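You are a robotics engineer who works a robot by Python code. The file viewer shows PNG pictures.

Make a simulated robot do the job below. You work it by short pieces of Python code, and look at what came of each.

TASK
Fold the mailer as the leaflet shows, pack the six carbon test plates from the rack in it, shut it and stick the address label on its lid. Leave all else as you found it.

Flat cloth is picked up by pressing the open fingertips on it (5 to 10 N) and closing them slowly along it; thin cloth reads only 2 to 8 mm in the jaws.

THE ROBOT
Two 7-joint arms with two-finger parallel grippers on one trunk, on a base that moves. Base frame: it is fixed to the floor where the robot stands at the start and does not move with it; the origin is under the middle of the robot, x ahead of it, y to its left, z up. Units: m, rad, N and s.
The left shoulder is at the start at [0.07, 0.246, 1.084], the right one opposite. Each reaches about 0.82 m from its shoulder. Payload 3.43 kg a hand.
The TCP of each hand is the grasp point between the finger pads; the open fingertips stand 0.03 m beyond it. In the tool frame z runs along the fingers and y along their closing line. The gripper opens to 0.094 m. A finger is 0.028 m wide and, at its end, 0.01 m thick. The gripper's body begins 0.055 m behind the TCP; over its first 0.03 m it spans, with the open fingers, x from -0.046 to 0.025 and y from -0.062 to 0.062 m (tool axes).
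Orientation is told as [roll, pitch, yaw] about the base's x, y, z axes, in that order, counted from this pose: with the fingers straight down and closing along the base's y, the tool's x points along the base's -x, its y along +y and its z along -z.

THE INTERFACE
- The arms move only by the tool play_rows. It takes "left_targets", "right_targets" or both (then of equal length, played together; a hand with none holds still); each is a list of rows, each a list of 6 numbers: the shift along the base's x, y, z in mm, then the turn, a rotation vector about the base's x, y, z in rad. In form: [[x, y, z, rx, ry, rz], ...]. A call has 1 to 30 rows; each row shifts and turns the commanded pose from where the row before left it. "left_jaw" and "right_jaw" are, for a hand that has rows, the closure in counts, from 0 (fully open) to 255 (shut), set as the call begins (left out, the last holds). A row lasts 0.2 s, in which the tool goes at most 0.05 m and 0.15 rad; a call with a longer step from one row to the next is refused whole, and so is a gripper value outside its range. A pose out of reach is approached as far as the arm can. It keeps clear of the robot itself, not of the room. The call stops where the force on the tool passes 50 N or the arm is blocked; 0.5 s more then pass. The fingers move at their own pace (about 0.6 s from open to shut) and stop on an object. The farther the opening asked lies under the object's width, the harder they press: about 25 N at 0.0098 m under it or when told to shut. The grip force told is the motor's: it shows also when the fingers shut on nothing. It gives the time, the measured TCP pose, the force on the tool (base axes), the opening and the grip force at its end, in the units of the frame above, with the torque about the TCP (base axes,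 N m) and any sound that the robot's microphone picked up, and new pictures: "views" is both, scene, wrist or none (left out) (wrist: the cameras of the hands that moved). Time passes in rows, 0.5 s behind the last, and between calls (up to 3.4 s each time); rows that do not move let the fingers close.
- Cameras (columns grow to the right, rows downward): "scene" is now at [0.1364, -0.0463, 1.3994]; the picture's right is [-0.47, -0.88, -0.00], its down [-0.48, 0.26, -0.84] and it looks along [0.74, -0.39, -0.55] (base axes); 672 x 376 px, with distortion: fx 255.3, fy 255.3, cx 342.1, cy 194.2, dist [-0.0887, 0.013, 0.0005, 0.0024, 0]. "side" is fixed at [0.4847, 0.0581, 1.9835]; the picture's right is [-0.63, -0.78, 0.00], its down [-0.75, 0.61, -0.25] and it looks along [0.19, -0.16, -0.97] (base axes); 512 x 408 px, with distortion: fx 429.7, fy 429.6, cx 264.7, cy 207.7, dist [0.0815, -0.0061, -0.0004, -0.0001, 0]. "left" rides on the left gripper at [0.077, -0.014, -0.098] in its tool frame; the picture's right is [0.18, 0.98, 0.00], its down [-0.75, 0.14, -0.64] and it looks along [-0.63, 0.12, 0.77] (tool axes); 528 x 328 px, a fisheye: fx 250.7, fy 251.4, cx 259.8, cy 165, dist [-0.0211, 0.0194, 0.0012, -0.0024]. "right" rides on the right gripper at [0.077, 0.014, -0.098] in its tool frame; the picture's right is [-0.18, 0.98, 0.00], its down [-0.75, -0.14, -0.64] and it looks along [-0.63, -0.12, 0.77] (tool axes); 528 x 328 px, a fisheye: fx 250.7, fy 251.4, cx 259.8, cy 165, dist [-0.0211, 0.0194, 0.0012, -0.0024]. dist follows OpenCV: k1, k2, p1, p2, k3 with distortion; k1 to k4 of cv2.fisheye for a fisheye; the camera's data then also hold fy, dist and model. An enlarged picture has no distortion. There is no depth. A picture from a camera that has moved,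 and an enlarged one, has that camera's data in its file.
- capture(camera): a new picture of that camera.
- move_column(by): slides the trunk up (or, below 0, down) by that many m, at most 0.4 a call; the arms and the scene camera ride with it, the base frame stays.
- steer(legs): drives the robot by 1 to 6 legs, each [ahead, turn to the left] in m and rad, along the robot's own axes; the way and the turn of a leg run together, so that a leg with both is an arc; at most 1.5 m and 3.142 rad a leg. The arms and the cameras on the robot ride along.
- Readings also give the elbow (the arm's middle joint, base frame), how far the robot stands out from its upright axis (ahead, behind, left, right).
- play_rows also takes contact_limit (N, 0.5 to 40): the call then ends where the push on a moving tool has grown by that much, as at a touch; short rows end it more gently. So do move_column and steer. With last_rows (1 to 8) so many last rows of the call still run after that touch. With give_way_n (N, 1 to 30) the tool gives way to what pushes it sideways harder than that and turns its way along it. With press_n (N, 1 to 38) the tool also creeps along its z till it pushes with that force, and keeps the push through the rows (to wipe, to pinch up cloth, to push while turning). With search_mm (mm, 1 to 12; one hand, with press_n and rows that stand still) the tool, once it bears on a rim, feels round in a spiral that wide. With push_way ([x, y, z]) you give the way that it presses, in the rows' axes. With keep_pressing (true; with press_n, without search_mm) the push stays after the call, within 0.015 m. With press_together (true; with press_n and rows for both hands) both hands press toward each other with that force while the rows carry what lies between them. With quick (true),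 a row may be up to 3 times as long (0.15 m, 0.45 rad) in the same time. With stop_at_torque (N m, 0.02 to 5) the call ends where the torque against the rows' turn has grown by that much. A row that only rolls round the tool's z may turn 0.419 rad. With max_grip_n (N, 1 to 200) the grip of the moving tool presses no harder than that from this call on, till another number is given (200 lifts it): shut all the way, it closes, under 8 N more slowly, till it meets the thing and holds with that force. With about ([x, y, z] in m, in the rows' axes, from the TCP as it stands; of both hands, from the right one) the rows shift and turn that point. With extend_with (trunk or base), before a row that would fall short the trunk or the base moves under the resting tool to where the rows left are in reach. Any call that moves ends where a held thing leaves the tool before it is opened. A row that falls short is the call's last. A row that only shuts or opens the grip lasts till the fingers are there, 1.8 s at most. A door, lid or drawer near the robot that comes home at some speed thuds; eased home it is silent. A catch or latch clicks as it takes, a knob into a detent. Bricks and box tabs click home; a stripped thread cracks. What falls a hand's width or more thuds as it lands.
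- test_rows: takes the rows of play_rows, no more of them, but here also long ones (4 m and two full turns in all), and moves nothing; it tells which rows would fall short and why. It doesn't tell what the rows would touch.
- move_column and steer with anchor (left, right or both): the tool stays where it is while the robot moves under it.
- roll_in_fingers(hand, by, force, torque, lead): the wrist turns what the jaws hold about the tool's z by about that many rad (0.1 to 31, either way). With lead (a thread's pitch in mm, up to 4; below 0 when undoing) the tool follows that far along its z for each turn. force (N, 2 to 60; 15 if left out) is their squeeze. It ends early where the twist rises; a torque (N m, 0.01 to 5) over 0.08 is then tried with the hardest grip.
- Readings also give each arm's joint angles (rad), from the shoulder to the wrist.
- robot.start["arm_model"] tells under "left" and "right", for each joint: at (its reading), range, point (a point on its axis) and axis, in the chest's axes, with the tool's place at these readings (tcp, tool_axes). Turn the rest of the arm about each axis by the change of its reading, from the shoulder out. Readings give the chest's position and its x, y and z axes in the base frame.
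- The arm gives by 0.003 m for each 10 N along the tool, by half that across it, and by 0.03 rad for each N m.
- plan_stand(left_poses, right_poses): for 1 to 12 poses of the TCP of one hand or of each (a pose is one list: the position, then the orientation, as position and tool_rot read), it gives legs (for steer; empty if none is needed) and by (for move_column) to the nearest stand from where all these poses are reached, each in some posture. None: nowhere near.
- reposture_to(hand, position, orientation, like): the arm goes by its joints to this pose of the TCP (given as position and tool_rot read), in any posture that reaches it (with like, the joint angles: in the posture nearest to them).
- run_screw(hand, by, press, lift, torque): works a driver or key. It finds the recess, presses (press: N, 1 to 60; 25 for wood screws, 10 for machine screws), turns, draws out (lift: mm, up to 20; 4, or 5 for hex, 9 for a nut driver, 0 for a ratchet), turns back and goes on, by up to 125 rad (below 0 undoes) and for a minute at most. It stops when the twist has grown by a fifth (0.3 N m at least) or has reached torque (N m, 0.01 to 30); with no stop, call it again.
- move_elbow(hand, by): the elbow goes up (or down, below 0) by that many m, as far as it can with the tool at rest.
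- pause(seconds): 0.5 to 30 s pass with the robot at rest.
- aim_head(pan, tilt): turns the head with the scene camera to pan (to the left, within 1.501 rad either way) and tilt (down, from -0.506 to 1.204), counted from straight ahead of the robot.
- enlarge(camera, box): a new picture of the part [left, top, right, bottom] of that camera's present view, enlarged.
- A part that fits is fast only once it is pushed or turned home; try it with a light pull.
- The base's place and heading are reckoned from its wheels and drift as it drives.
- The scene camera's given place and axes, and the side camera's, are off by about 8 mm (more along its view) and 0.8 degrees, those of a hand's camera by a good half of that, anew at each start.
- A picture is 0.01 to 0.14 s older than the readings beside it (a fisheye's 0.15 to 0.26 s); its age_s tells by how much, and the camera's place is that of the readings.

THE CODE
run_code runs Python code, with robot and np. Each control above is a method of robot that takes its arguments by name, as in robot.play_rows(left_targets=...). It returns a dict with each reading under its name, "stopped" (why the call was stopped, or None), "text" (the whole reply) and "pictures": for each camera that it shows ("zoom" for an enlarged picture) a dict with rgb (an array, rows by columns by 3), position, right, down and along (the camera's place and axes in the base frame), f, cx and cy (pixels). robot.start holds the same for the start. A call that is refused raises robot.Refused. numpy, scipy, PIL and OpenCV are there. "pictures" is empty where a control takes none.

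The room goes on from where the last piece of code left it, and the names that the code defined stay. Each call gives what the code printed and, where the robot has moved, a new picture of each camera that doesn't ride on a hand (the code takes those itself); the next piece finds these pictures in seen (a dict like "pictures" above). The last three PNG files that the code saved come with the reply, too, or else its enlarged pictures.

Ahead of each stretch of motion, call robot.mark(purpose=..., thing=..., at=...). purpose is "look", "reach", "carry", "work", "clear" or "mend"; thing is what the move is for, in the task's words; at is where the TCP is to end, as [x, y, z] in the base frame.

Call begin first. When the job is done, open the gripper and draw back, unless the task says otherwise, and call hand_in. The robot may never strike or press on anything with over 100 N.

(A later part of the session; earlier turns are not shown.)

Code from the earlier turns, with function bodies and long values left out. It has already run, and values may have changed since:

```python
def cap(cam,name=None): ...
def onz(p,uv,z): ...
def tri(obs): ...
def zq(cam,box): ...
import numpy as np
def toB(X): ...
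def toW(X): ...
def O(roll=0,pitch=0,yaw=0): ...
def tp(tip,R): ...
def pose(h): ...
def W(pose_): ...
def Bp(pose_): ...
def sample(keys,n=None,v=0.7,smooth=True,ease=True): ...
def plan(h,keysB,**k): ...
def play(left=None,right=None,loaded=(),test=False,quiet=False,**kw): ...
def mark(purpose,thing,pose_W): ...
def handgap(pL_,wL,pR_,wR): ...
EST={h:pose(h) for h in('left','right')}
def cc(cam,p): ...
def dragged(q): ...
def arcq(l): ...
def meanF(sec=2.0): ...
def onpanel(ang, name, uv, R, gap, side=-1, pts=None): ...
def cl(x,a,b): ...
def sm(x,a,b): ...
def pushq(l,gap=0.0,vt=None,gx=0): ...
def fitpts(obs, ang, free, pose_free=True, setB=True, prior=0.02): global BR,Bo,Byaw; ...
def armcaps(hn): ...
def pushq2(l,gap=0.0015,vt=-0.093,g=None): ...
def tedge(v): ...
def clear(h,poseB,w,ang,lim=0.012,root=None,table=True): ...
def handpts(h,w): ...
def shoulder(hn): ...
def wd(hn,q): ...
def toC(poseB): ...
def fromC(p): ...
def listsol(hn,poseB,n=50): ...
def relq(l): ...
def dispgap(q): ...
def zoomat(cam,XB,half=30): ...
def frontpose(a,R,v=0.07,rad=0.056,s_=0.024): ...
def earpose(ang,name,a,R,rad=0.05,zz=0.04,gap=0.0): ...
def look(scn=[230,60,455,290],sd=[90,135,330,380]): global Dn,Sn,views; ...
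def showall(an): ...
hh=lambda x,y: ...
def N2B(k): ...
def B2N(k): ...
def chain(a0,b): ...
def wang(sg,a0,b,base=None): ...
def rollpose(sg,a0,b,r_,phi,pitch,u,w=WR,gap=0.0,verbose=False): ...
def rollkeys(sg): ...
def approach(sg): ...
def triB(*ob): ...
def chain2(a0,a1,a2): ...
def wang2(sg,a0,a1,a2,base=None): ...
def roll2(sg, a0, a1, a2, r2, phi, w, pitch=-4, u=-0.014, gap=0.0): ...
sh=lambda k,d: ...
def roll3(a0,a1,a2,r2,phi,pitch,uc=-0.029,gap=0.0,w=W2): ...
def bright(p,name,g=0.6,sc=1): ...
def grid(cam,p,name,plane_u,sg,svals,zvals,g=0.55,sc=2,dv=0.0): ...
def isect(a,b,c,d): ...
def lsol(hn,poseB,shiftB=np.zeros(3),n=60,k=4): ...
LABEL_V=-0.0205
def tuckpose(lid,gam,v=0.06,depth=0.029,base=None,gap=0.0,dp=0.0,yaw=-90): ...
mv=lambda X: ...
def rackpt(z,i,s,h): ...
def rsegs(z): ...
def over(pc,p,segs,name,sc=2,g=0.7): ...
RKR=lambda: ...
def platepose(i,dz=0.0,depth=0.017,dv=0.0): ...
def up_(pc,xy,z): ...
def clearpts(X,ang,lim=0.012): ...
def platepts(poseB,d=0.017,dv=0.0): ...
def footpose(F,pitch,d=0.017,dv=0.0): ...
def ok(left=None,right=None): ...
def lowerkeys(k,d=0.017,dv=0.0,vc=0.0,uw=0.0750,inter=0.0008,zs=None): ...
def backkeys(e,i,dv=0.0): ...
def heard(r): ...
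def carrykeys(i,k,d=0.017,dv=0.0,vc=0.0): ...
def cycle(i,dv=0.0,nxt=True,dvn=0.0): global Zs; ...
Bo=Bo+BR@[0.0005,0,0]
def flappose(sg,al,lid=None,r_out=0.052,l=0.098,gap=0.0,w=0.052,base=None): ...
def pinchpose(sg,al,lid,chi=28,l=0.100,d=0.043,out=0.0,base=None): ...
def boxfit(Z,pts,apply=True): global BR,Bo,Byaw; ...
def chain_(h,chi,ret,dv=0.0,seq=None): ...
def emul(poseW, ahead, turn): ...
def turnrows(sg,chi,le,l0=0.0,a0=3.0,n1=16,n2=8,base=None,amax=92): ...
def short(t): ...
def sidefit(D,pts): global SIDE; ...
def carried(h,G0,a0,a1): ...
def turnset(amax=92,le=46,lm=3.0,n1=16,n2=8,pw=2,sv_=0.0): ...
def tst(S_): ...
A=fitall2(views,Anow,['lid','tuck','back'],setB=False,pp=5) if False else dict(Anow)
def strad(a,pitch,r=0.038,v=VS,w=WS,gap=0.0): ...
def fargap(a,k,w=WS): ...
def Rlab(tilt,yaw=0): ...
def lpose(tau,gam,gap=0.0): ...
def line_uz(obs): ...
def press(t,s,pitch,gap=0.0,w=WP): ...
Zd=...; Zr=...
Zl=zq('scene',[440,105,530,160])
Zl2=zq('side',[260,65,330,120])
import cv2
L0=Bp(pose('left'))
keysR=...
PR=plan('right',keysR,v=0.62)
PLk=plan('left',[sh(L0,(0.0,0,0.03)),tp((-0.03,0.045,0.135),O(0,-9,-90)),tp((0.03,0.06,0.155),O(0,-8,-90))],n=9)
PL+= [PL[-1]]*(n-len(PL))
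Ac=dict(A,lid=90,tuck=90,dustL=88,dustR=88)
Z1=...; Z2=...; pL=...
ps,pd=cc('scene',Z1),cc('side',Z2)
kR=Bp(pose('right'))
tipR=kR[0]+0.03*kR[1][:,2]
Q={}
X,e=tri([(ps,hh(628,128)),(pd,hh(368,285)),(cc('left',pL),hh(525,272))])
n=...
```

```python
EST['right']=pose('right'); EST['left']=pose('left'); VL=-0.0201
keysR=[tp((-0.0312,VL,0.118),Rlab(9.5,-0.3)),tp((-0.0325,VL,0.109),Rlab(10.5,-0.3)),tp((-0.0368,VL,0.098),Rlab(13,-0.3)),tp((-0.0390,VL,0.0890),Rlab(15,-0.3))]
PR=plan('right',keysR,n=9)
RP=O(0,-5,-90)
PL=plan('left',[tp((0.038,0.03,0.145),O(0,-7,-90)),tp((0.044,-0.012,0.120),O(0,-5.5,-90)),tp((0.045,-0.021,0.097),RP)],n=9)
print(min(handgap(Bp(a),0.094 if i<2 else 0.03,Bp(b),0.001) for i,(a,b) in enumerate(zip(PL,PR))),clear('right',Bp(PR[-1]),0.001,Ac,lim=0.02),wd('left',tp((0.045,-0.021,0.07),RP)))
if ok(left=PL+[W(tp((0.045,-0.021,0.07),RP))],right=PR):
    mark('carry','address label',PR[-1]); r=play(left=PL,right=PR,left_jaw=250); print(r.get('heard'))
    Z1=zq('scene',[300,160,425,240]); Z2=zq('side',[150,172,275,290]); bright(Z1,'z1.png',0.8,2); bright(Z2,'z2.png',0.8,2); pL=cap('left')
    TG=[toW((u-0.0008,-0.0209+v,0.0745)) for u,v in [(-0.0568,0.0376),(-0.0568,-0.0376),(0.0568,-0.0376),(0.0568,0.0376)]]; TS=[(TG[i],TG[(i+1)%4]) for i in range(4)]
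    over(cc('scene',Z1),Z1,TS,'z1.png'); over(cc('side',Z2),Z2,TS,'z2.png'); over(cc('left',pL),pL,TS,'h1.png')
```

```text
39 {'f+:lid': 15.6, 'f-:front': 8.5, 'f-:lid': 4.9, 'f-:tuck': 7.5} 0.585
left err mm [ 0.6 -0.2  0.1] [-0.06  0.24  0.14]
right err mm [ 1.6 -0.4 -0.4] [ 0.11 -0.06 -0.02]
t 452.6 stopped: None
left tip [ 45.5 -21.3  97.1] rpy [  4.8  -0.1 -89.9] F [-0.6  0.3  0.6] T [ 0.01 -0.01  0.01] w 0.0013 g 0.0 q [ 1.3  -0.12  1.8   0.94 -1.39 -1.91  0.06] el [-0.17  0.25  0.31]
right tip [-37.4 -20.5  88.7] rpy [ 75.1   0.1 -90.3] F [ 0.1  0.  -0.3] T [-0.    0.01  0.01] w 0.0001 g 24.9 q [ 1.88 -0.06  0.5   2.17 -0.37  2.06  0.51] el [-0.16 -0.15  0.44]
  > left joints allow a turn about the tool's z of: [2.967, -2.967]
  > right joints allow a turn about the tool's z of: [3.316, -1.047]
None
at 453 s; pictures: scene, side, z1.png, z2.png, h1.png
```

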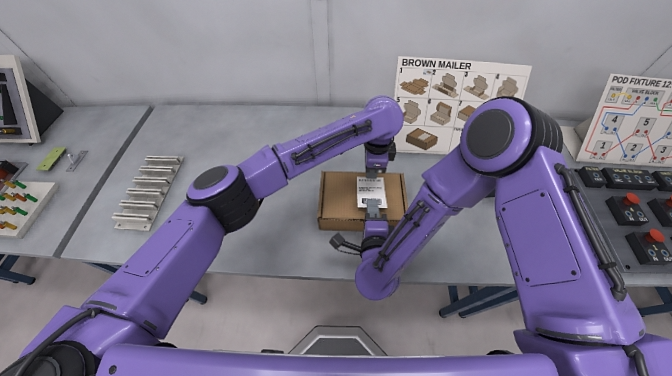

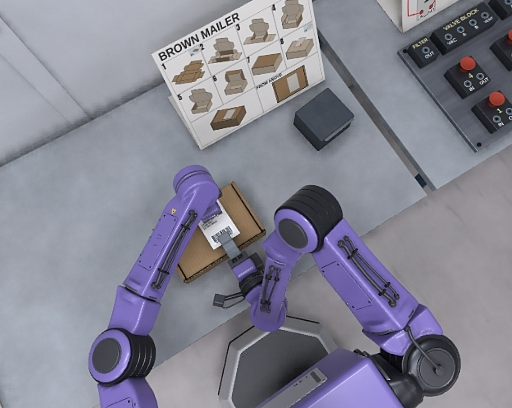

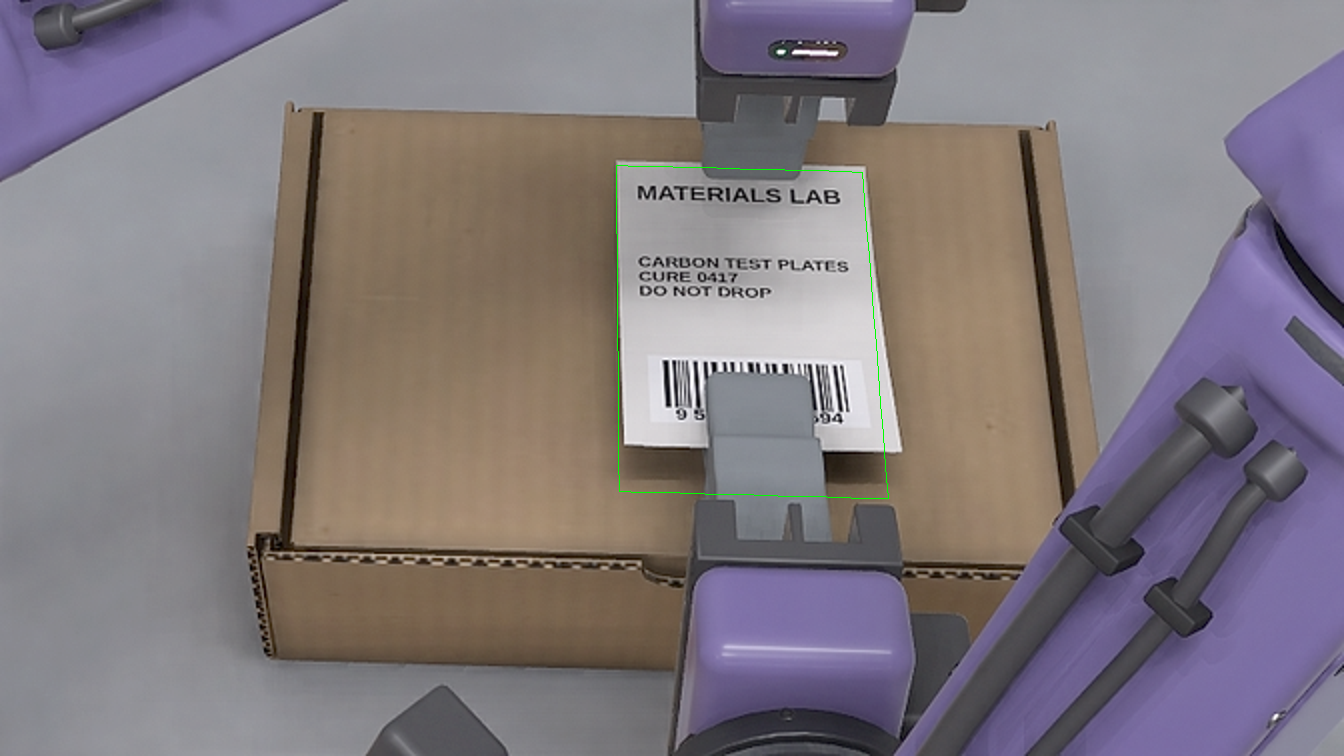

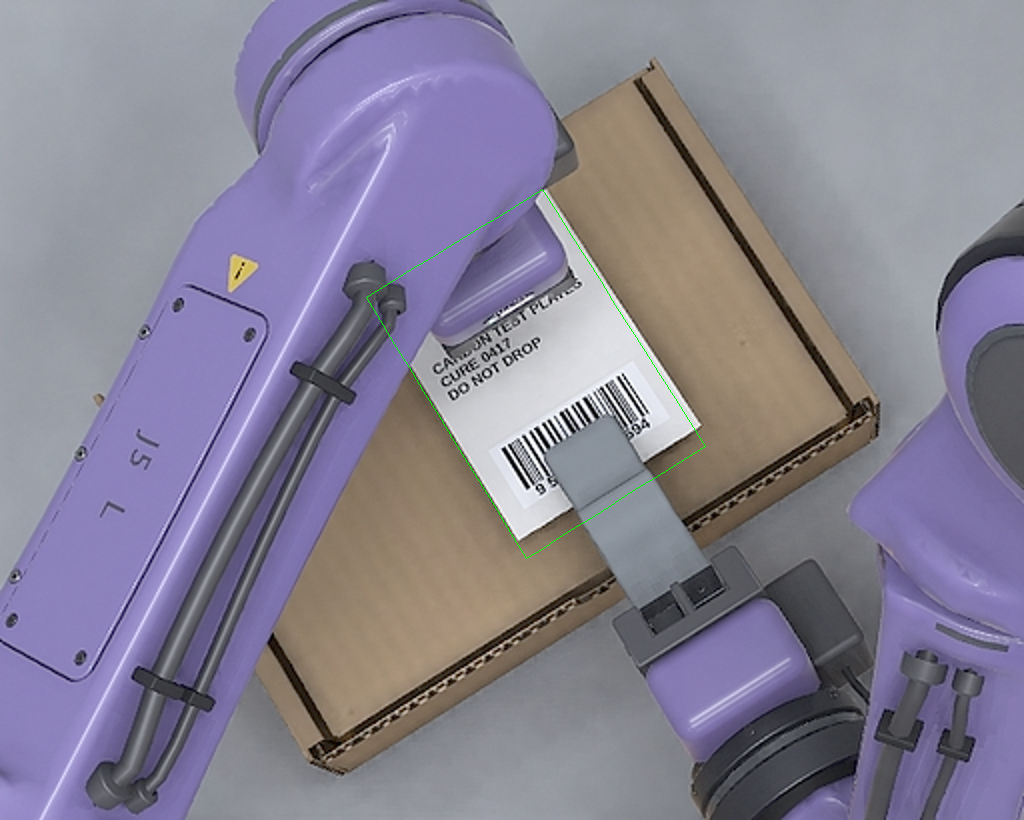

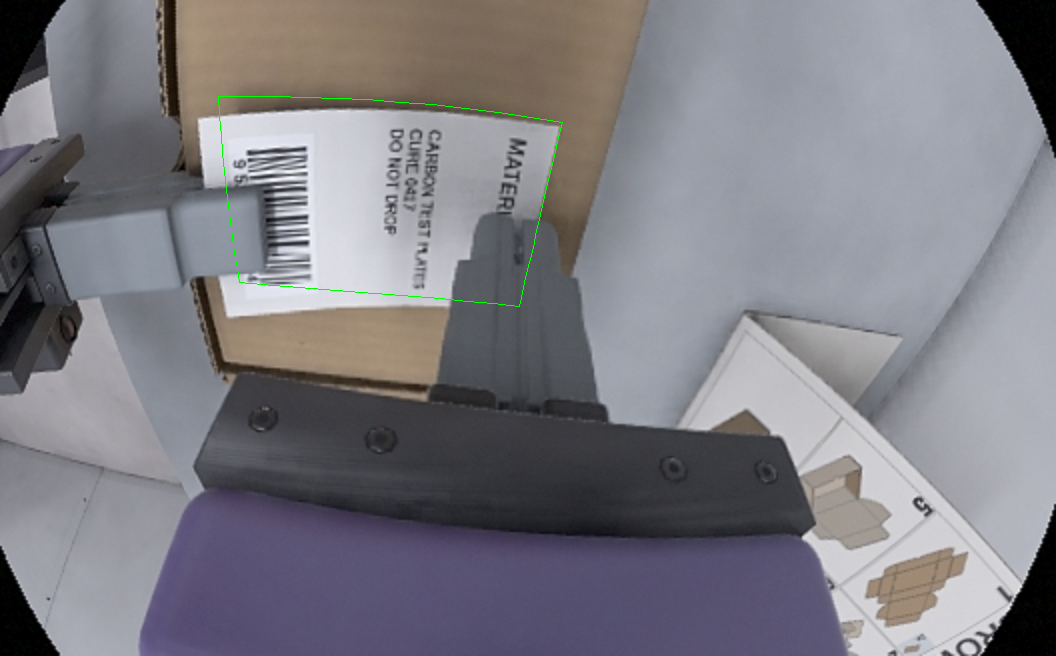

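```python
Zh0=zq('right',[215,40,335,160]); bright(Zh0,'h0.png',1.0,2)
PL=[W(tp((0.045,-0.021,z),RP)) for z in (0.090,0.082,0.0775,0.0745,0.0725,0.0712,0.0712,0.0712,0.0712)]
if ok(left=PL):
    mark('work','address label',PL[-1]); r=play(left=PL,loaded=('left',)); print(r.get('heard'),r.get('left_mean force'))
    Zh1=zq('right',[215,40,335,160]); bright(Zh1,'h1.png',1.0,2); Z1=zq('scene',[300,160,425,240]); over(cc('scene',Z1),Z1,TS,'z1.png')
```

```text
t 454.4 stopped: None
left tip [ 45.9 -21.7  74.5] rpy [  4.8  -0.1 -89.9] F [-0.6  1.   9.4] T [ 0.07  0.08 -0.05] w 0.001 g 0.0 q [ 1.26 -0.13  1.79  0.91 -1.44 -1.87  0.02] el [-0.18  0.25  0.3 ]
right tip [-37.5 -20.3  88.6] rpy [ 75.   -0.1 -90.4] F [ 1.5 -0.8  0.2] T [-0.05  0.01 -0.02] w 0.0001 g 24.7 q [ 1.89 -0.06  0.5   2.17 -0.36  2.06  0.51] el [-0.16 -0.15  0.45]
  > left joints allow a turn about the tool's z of: [2.967, -2.967]
None [0.28, 1.29, 8.79]
at 454 s; pictures: scene, side, h0.png, h1.png, z1.png
```

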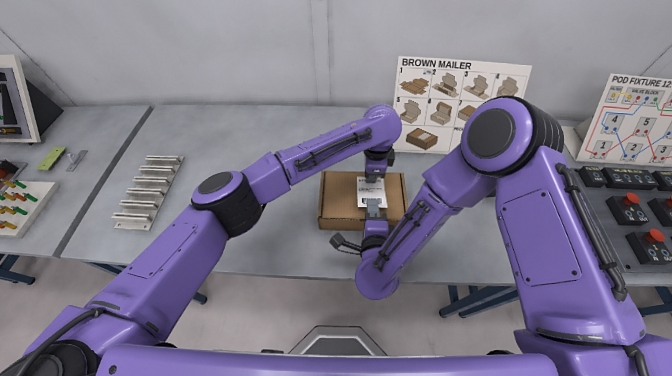

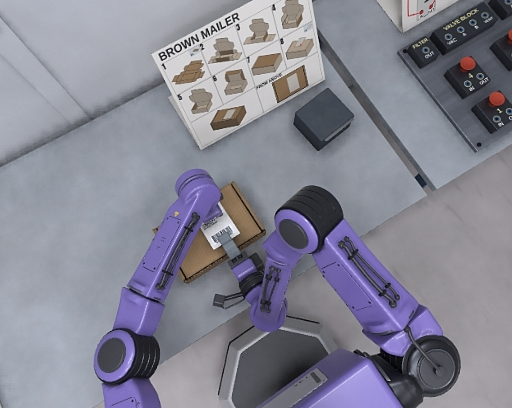

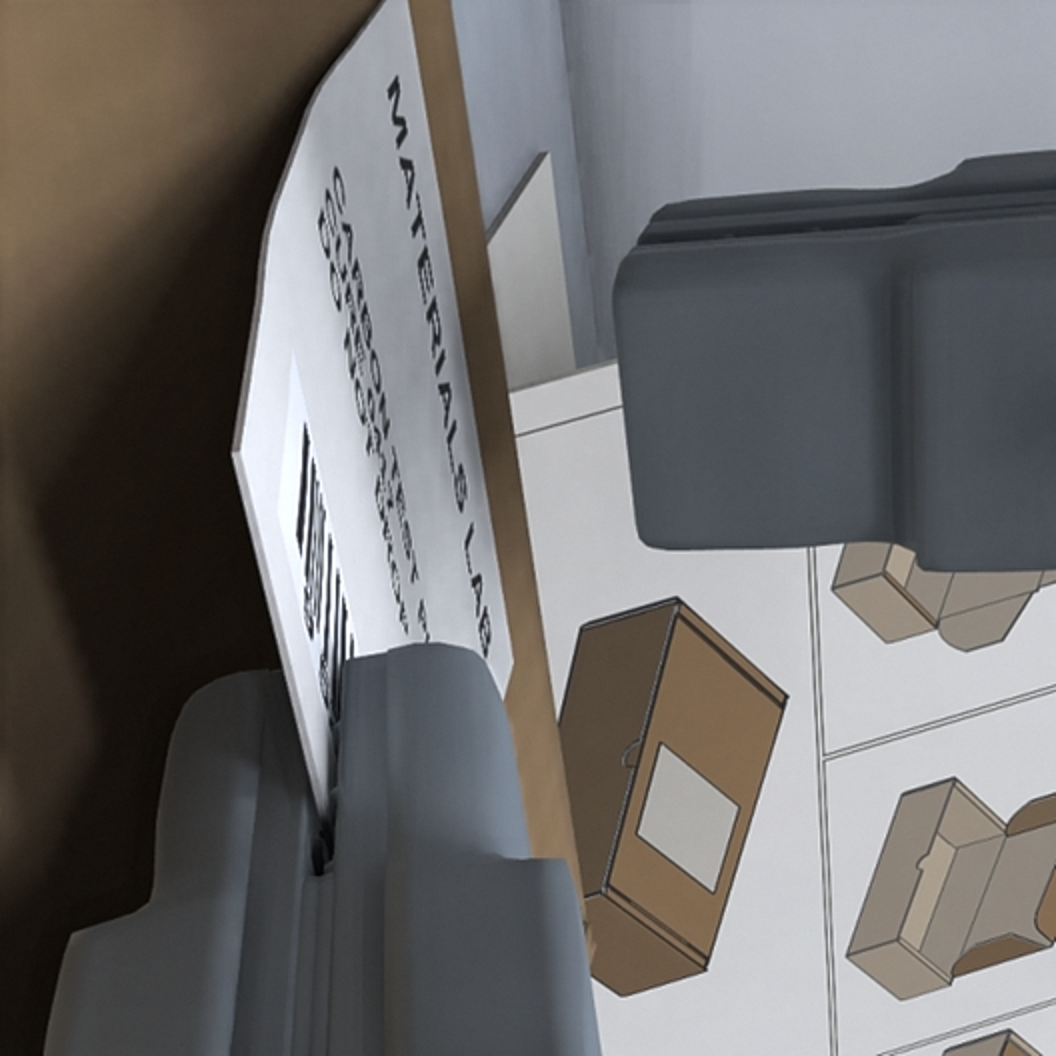

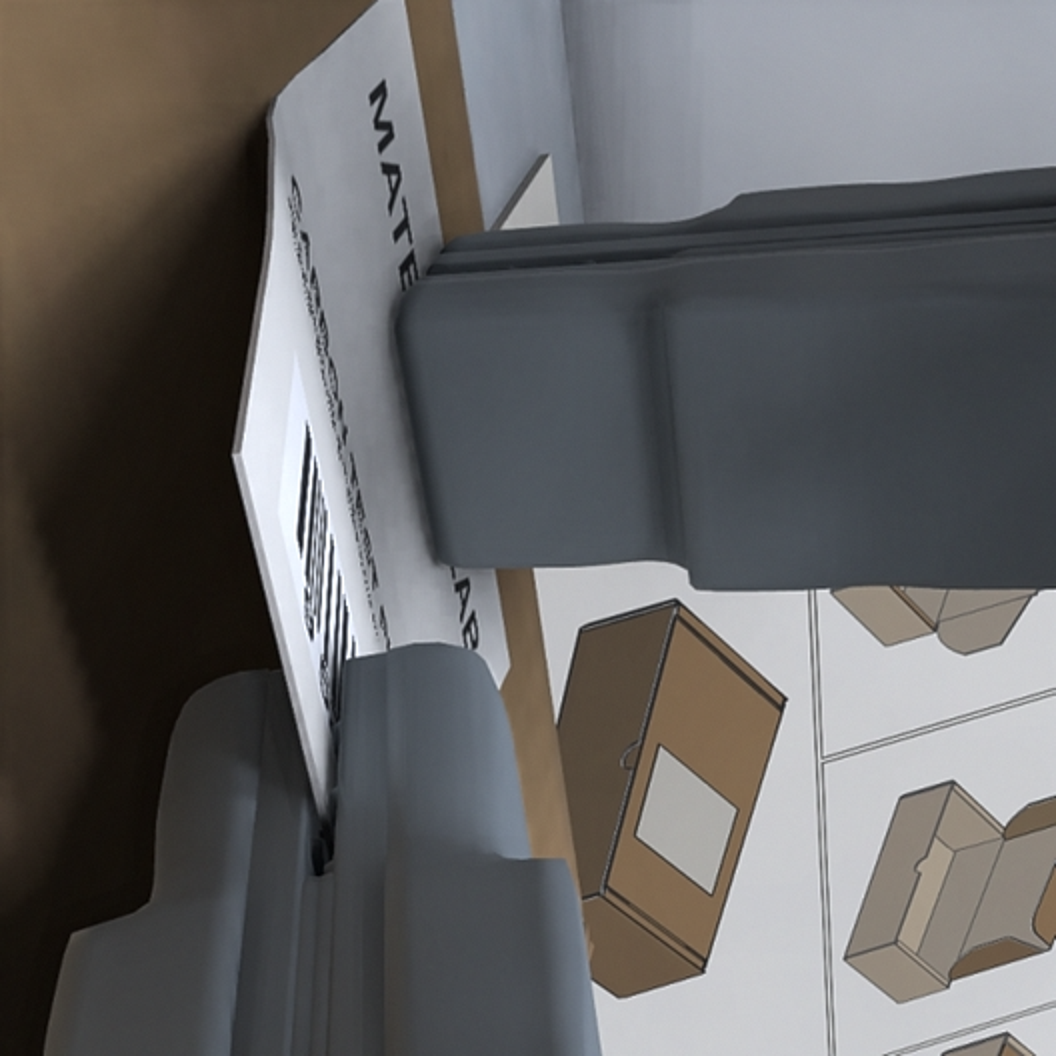

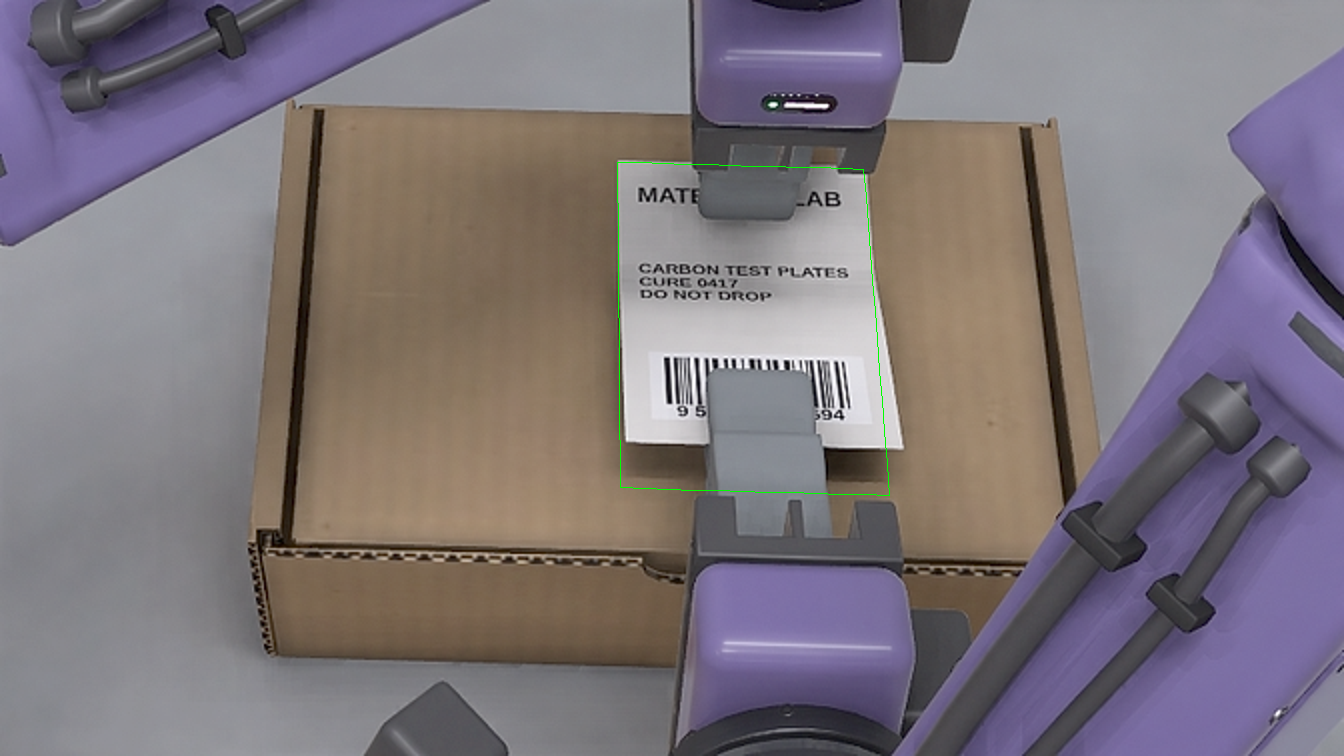

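```python
PL=[W(tp(p,RP)) for p in [(0.045,-0.021,0.078),(0.042,-0.021,0.086),(0.033,-0.021,0.092),(0.020,-0.021,0.094),(0.012,-0.021,0.093)]]
print(handgap(Bp(PL[-1]),0.001,Bp(pose('right')),0.008))
if ok(left=PL):
    mark('work','address label',PL[-1]); r=play(left=PL); print(r.get('heard'))
    Zh2=zq('right',[215,40,335,160]); bright(Zh2,'h1.png',1.0,2)
```

```text
30
left err mm [ 0.1 -0.8 -0.1] [-0.06  0.19  0.14]
t 455.9 stopped: None
left tip [ 12.  -21.8  92.9] rpy [  4.8  -0.1 -89.9] F [-0.2  0.1 -0.5] T [ 0.03 -0.03 -0.04] w 0.0014 g 0.1 q [ 1.27 -0.04  1.78  1.15 -1.38 -1.96  0.2 ] el [-0.17  0.27  0.3 ]
right tip [-37.5 -20.4  88.7] rpy [ 75.   -0.  -90.4] F [-0.7  0.5 -0.3] T [-0.02  0.01 -0.01] w 0.0001 g 25.0 q [ 1.89 -0.06  0.5   2.17 -0.36  2.06  0.51] el [-0.16 -0.15  0.44]
  > left joints allow a turn about the tool's z of: [3.142, -2.793]
None
at 456 s; pictures: scene, side, h1.png
```

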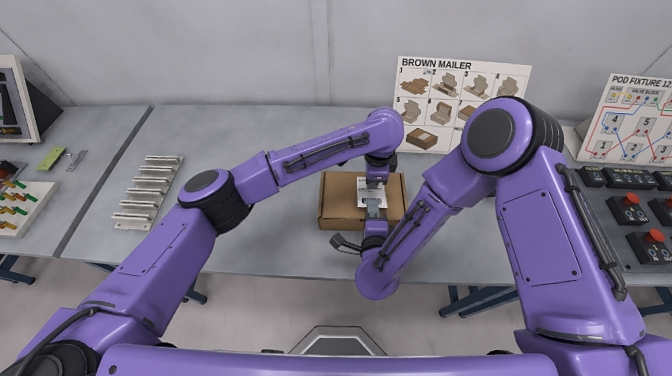

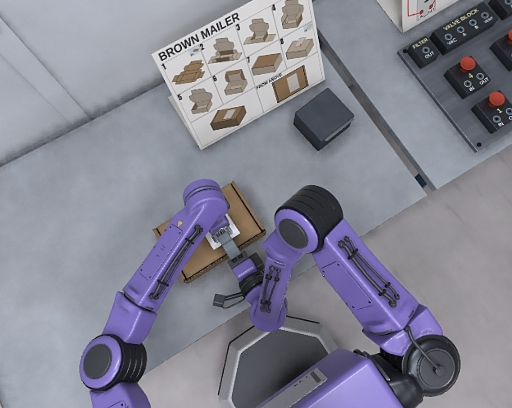

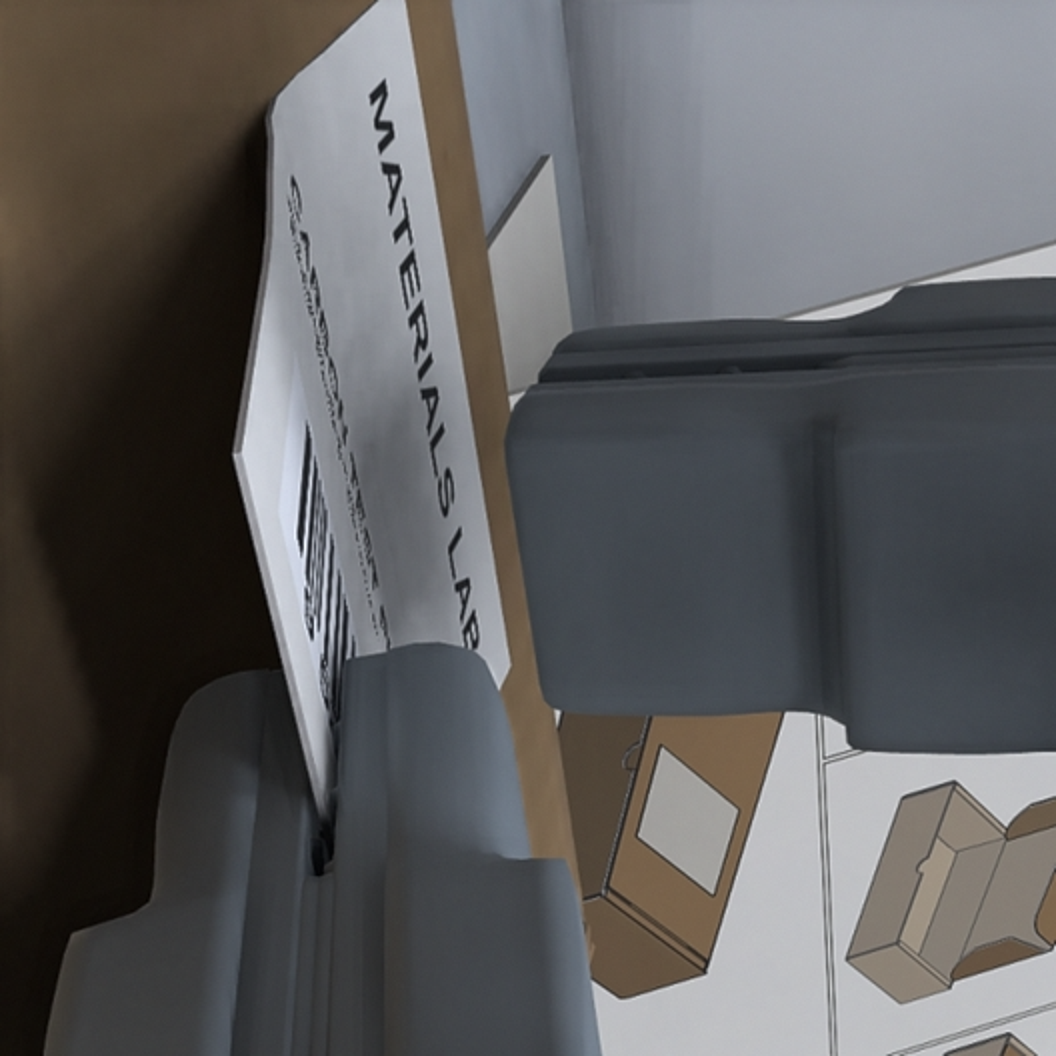

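```python
EST['right']=pose('right'); R0=Bp(pose('right'))
PR=[W(sh(R0,(0,0,0.001)))]+[W(sh(R0,-a*R0[1][:,2]+np.array([0,dv,0.001]))) for a,dv in [(0.004,0),(0.014,0),(0.028,0),(0.042,-0.002),(0.053,-0.008),(0.059,-0.016),(0.061,-0.022)]]
PL=[W(tp((u,-0.021,z),RP)) for u,z in [(0.011,0.093),(0.010,0.0925),(0.009,0.0915),(0.008,0.089),(0.008,0.084),(0.008,0.079),(0.008,0.075),(0.008,0.072),(0.008,0.0695),(0.008,0.0695),(0.008,0.0695),(0.008,0.0695)]]
if ok(left=PL,right=PR):
    mark('work','address label',PL[-1]); r=play(left=PL,right=PR,right_jaw=238,loaded=('left',)); print(r.get('heard'),r.get('left_mean force'))
    Zh2=zq('right',[190,40,320,170]); bright(Zh2,'h1.png',1.0,2); Z1=zq('scene',[300,160,425,240]); over(cc('scene',Z1),Z1,TS,'z1.png')
```

```text
right err mm [0.8 1.5 1.6] [ 0. -0. -0.]
t 458.3 stopped: None
left tip [  8.5 -21.4  72.3] rpy [  5.4  -0.2 -90.5] F [ 1.8 -0.3 10.5] T [-0.01  0.01  0.01] w 0.0008 g 0.0 q [ 1.23 -0.04  1.77  1.16 -1.44 -1.92  0.18] el [-0.18  0.27  0.29]
right tip [-95.6 -40.5 107.1] rpy [ 75.   -0.  -90.4] F [0.4 0.4 0. ] T [-0.02 -0.02  0.02] w 0.0069 g 0.0 q [ 1.95 -0.17  0.48  2.37 -0.4   2.29  0.54] el [-0.17 -0.12  0.46]
  > left joints allow a turn about the tool's z of: [3.142, -2.793]
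  > right joints allow a turn about the tool's z of: [3.491, -0.698]
None [0.9, -0.82, 9.52]
at 458 s; pictures: scene, side, h1.png, z1.png
```

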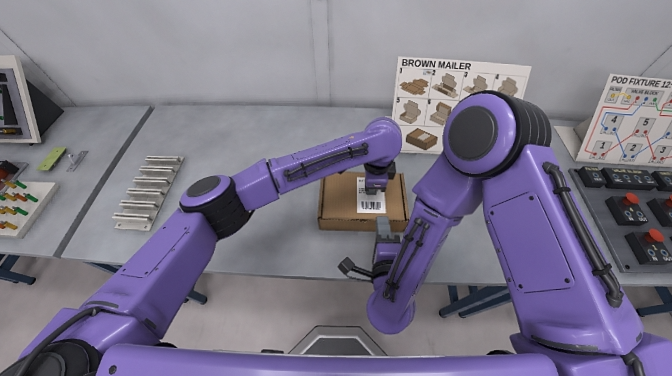

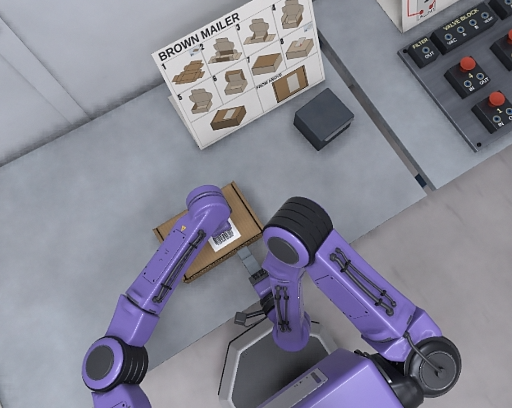

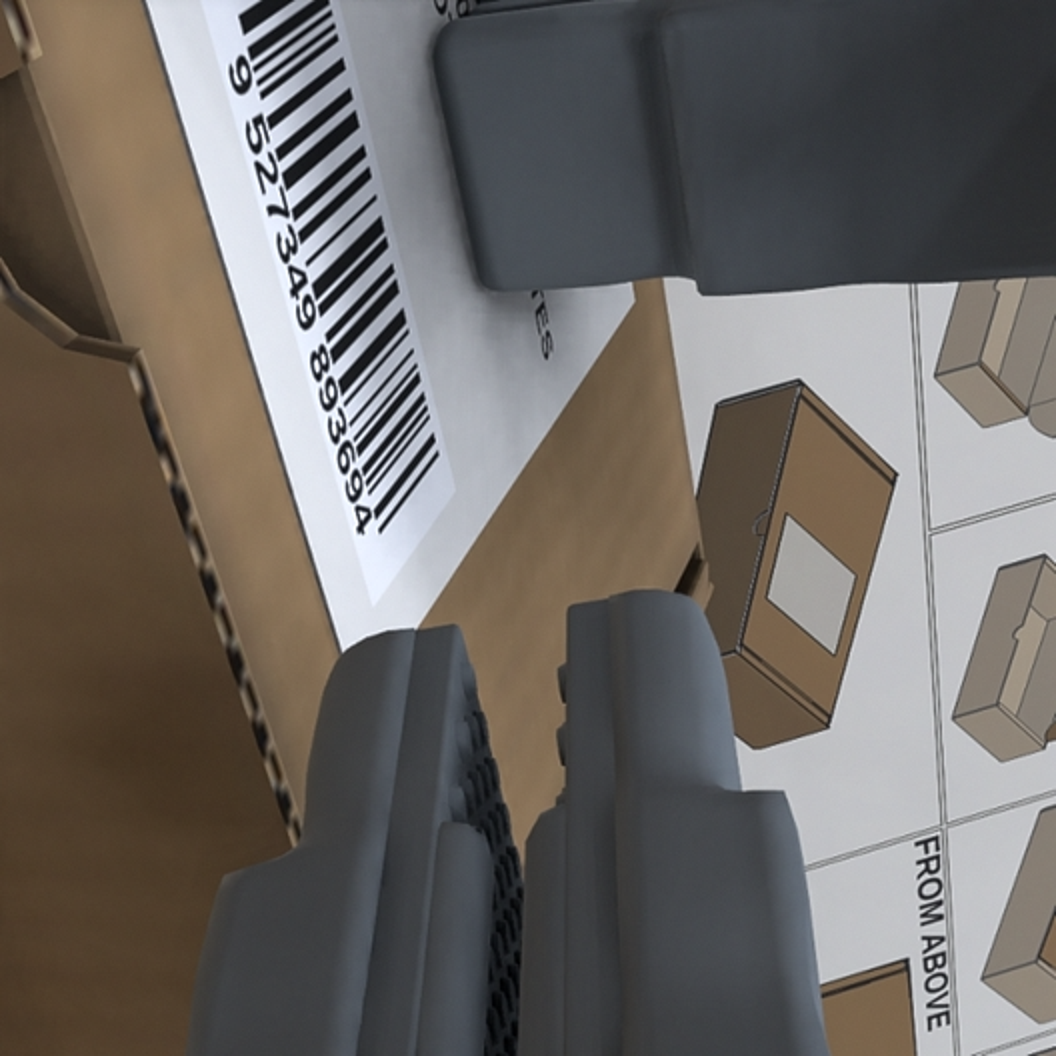

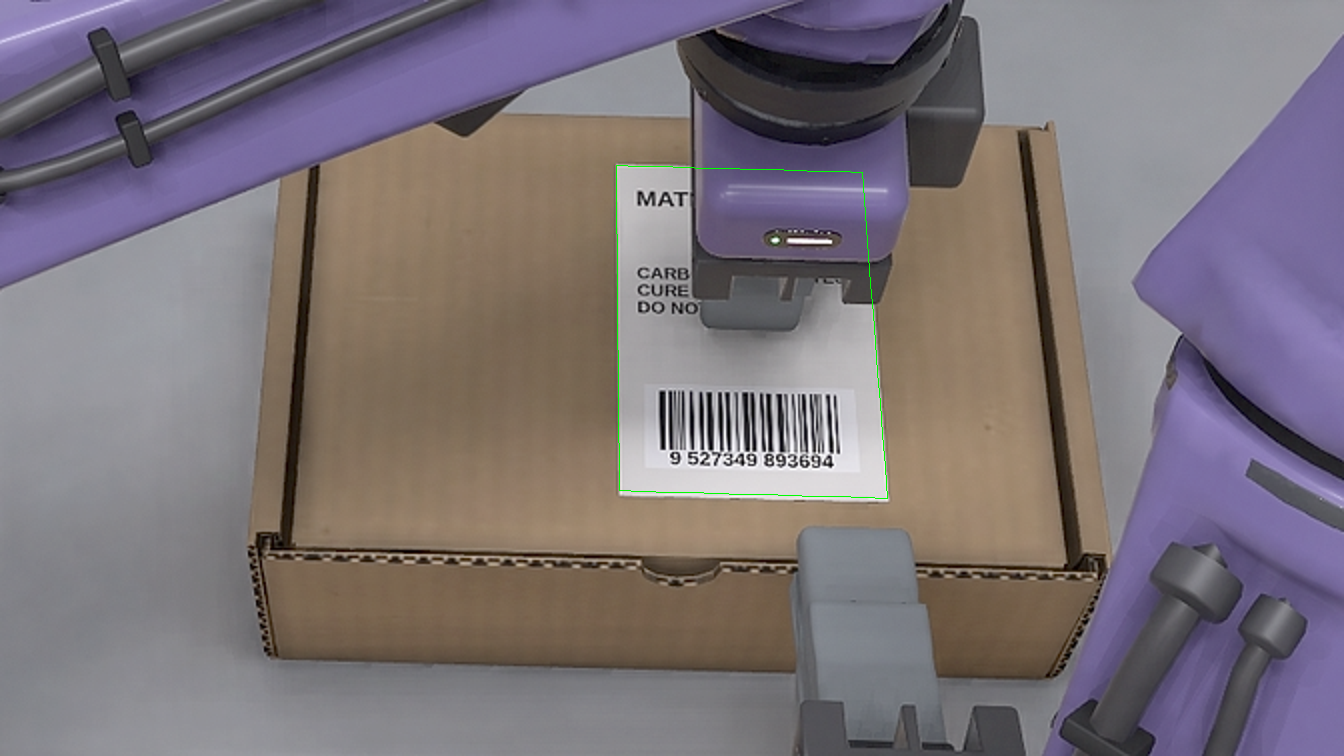

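```python
PL=[W(tp((u,-0.021,z),RP)) for u,z in [(0.008,0.076),(0.004,0.083),(-0.006,0.087),(-0.018,0.087),(-0.027,0.083),(-0.030,0.077),(-0.030,0.0725),(-0.030,0.0695),(-0.030,0.0675),(-0.030,0.0675),(-0.030,0.0675),(-0.030,0.0675)]]
PR=plan('right',[tp((-0.104,-0.10,0.112),Rlab(7,0)),tp((-0.098,-0.21,0.115),Rlab(5,4)),tp((-0.08,-0.30,0.13),Rlab(10,10))],n=10)
print([wd('right',Bp(k)) for k in PR],[clear('right',Bp(k),0.094,Ac,lim=0.02) for k in [EST['right']]+PR],min(handgap(Bp(a),0.001,Bp(b),0.094) for a,b in zip(PL,PR)))
if ok(left=PL,right=PR):
    mark('work','address label',PL[-1]); r=play(left=PL,right=PR,right_jaw=0,loaded=('left',)); print(r.get('heard'),r.get('left_mean force'))
    Z1=zq('scene',[300,160,425,240]); over(cc('scene',Z1),Z1,TS,'z1.png'); pL=cap('left'); bright(pL,'h1.png',0.8,2)
```

```text
[0.289, 0.284, 0.28, 0.275, 0.275, 0.28, 0.283, 0.29, 0.298, 0.303] [{}, {}, {}, {}, {}, {}, {}, {}, {}, {}, {}] 33
right err mm [-0.7  1.7 -1.8] [ 0.19 -0.07 -0.12]
t 461.6 stopped: None
left tip [-29.5 -19.7  71.7] rpy [  5.4   0.1 -90.3] F [ 2.6  3.5 11.6] T [ 0.16  0.03 -0.04] w 0.0007 g 0.0 q [ 1.21  0.02  1.74  1.35 -1.41 -1.96  0.32] el [-0.18  0.29  0.28]
right tip [ -80.6 -298.4  128.2] rpy [ 80.1   0.2 -80.1] F [-0.8 -0.4 -0.3] T [ 0.02 -0.01  0.02] w 0.0939 g 0.0 q [ 1.86 -0.   -0.56  2.33 -1.48  2.61  0.84] el [-0.16 -0.2   0.44]
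  > left joints allow a turn about the tool's z of: [3.316, -3.142]
  > right joints allow a turn about the tool's z of: [2.094, -4.189]
None [2.17, 2.87, 11.12]
at 462 s; pictures: scene, side, z1.png, h1.png
```

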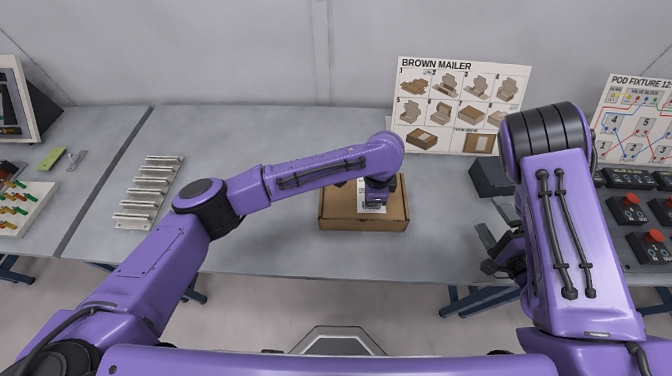

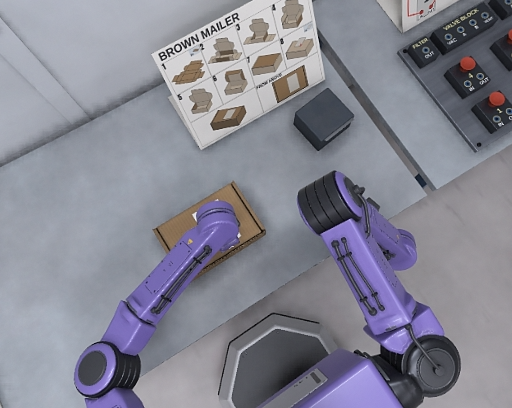

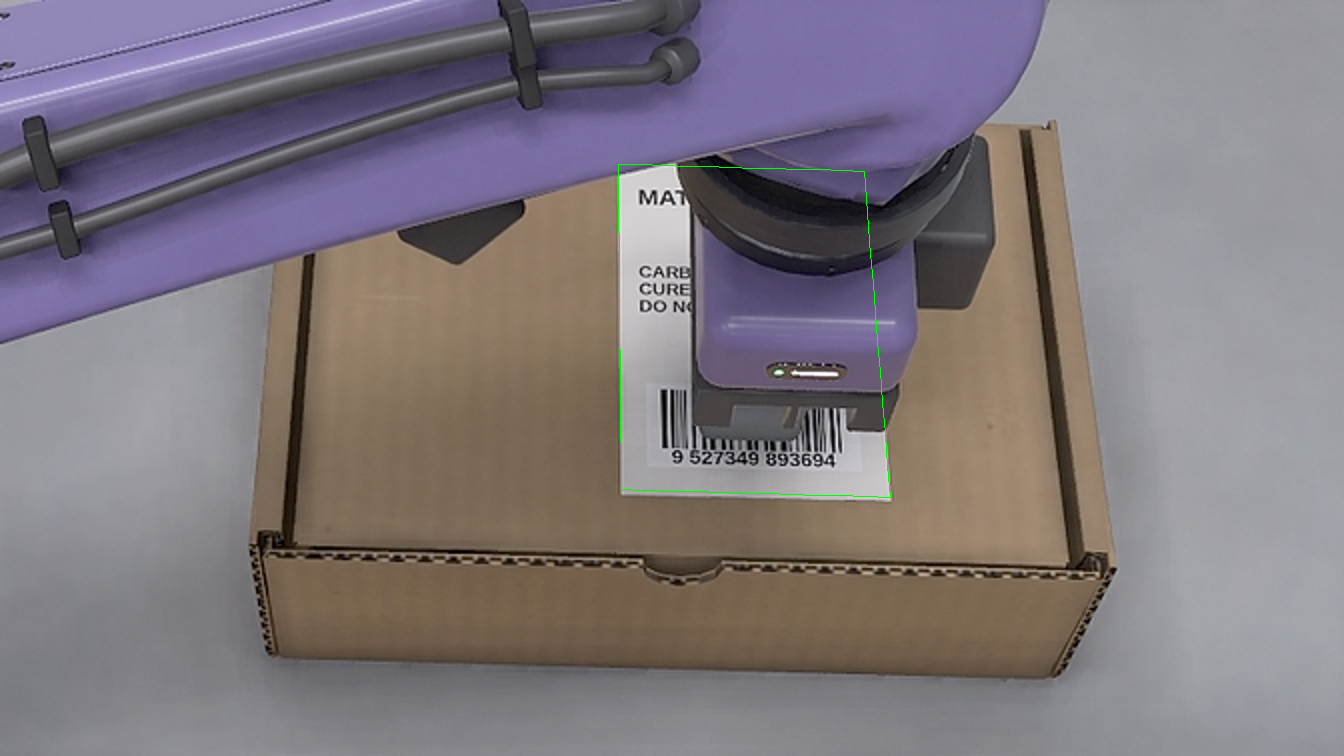

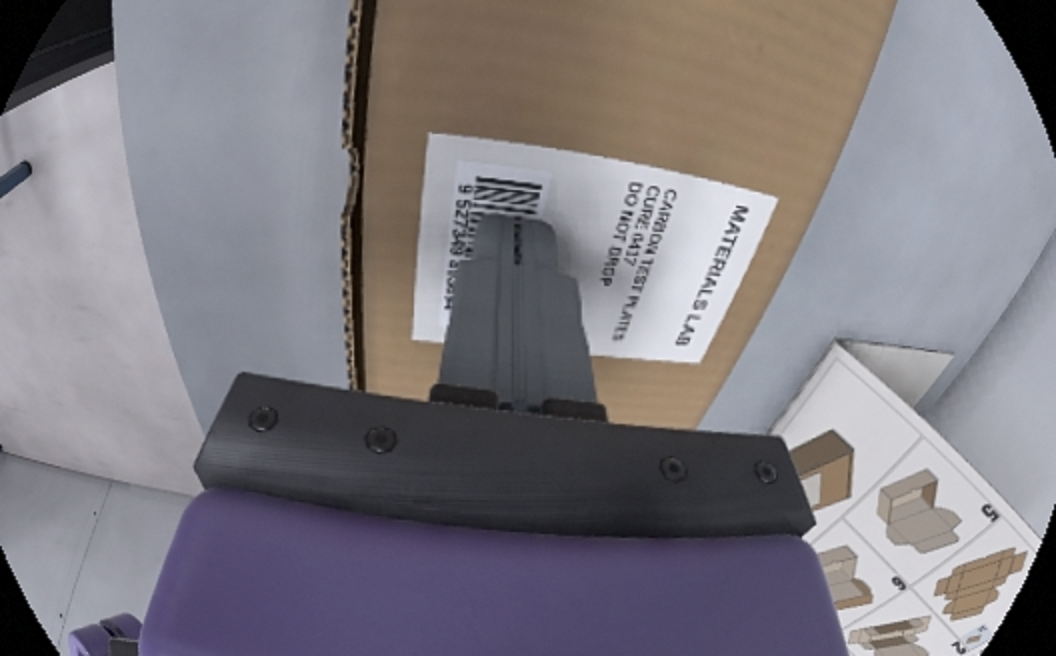

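```python
P1=[W(tp((-0.030,v,z),RP)) for v,z in [(-0.021,0.076),(-0.020,0.090),(-0.015,0.106)]]
P2=sample([P1[-1],W(tp((-0.035,0.06,0.17),O(0,-7,-90))),W(tp((-0.06,0.26,0.21),O(0,-10,-90)))],v=0.75)
if ok(left=P1+P2):
    mark('clear','mailer',P2[-1]); play(left=P1,quiet=True); r=play(left=P2,left_jaw=0); print(r.get('heard'))
    Z1=zq('scene',[300,160,425,240]); Z2=zq('side',[150,172,275,290]); bright(Z1,'z1.png',0.8,2); over(cc('side',Z2),Z2,TS,'z2.png'); pR=cap('right'); pL=cap('left'); bright(pL,'h1.png',0.8,2)
```

```text
left err mm [-0.6 -0.4 -0.4] [ 0.    0.26 -0.03]
t 465.3 stopped: None
left tip [-60.8 259.6 209.5] rpy [  9.7   0.  -90. ] F [ 0.4 -0.5  0.4] T [-0.03 -0.03 -0.03] w 0.094 g 0.0 q [ 1.33  0.98  1.98  2.12 -0.99 -2.15  0.24] el [-0.27  0.53  0.35]
right tip [ -78.9 -300.7  128.7] rpy [ 80.1   0.2 -80.1] F [ 0.  -0.3  0.2] T [-0.02 -0.   -0.01] w 0.0939 g 0.0 q [ 1.86 -0.   -0.56  2.33 -1.48  2.61  0.85] el [-0.16 -0.2   0.44]
  > left joints allow a turn about the tool's z of: [3.665, -2.967]
None
at 465 s; pictures: scene, side, z1.png, z2.png, h1.png
```

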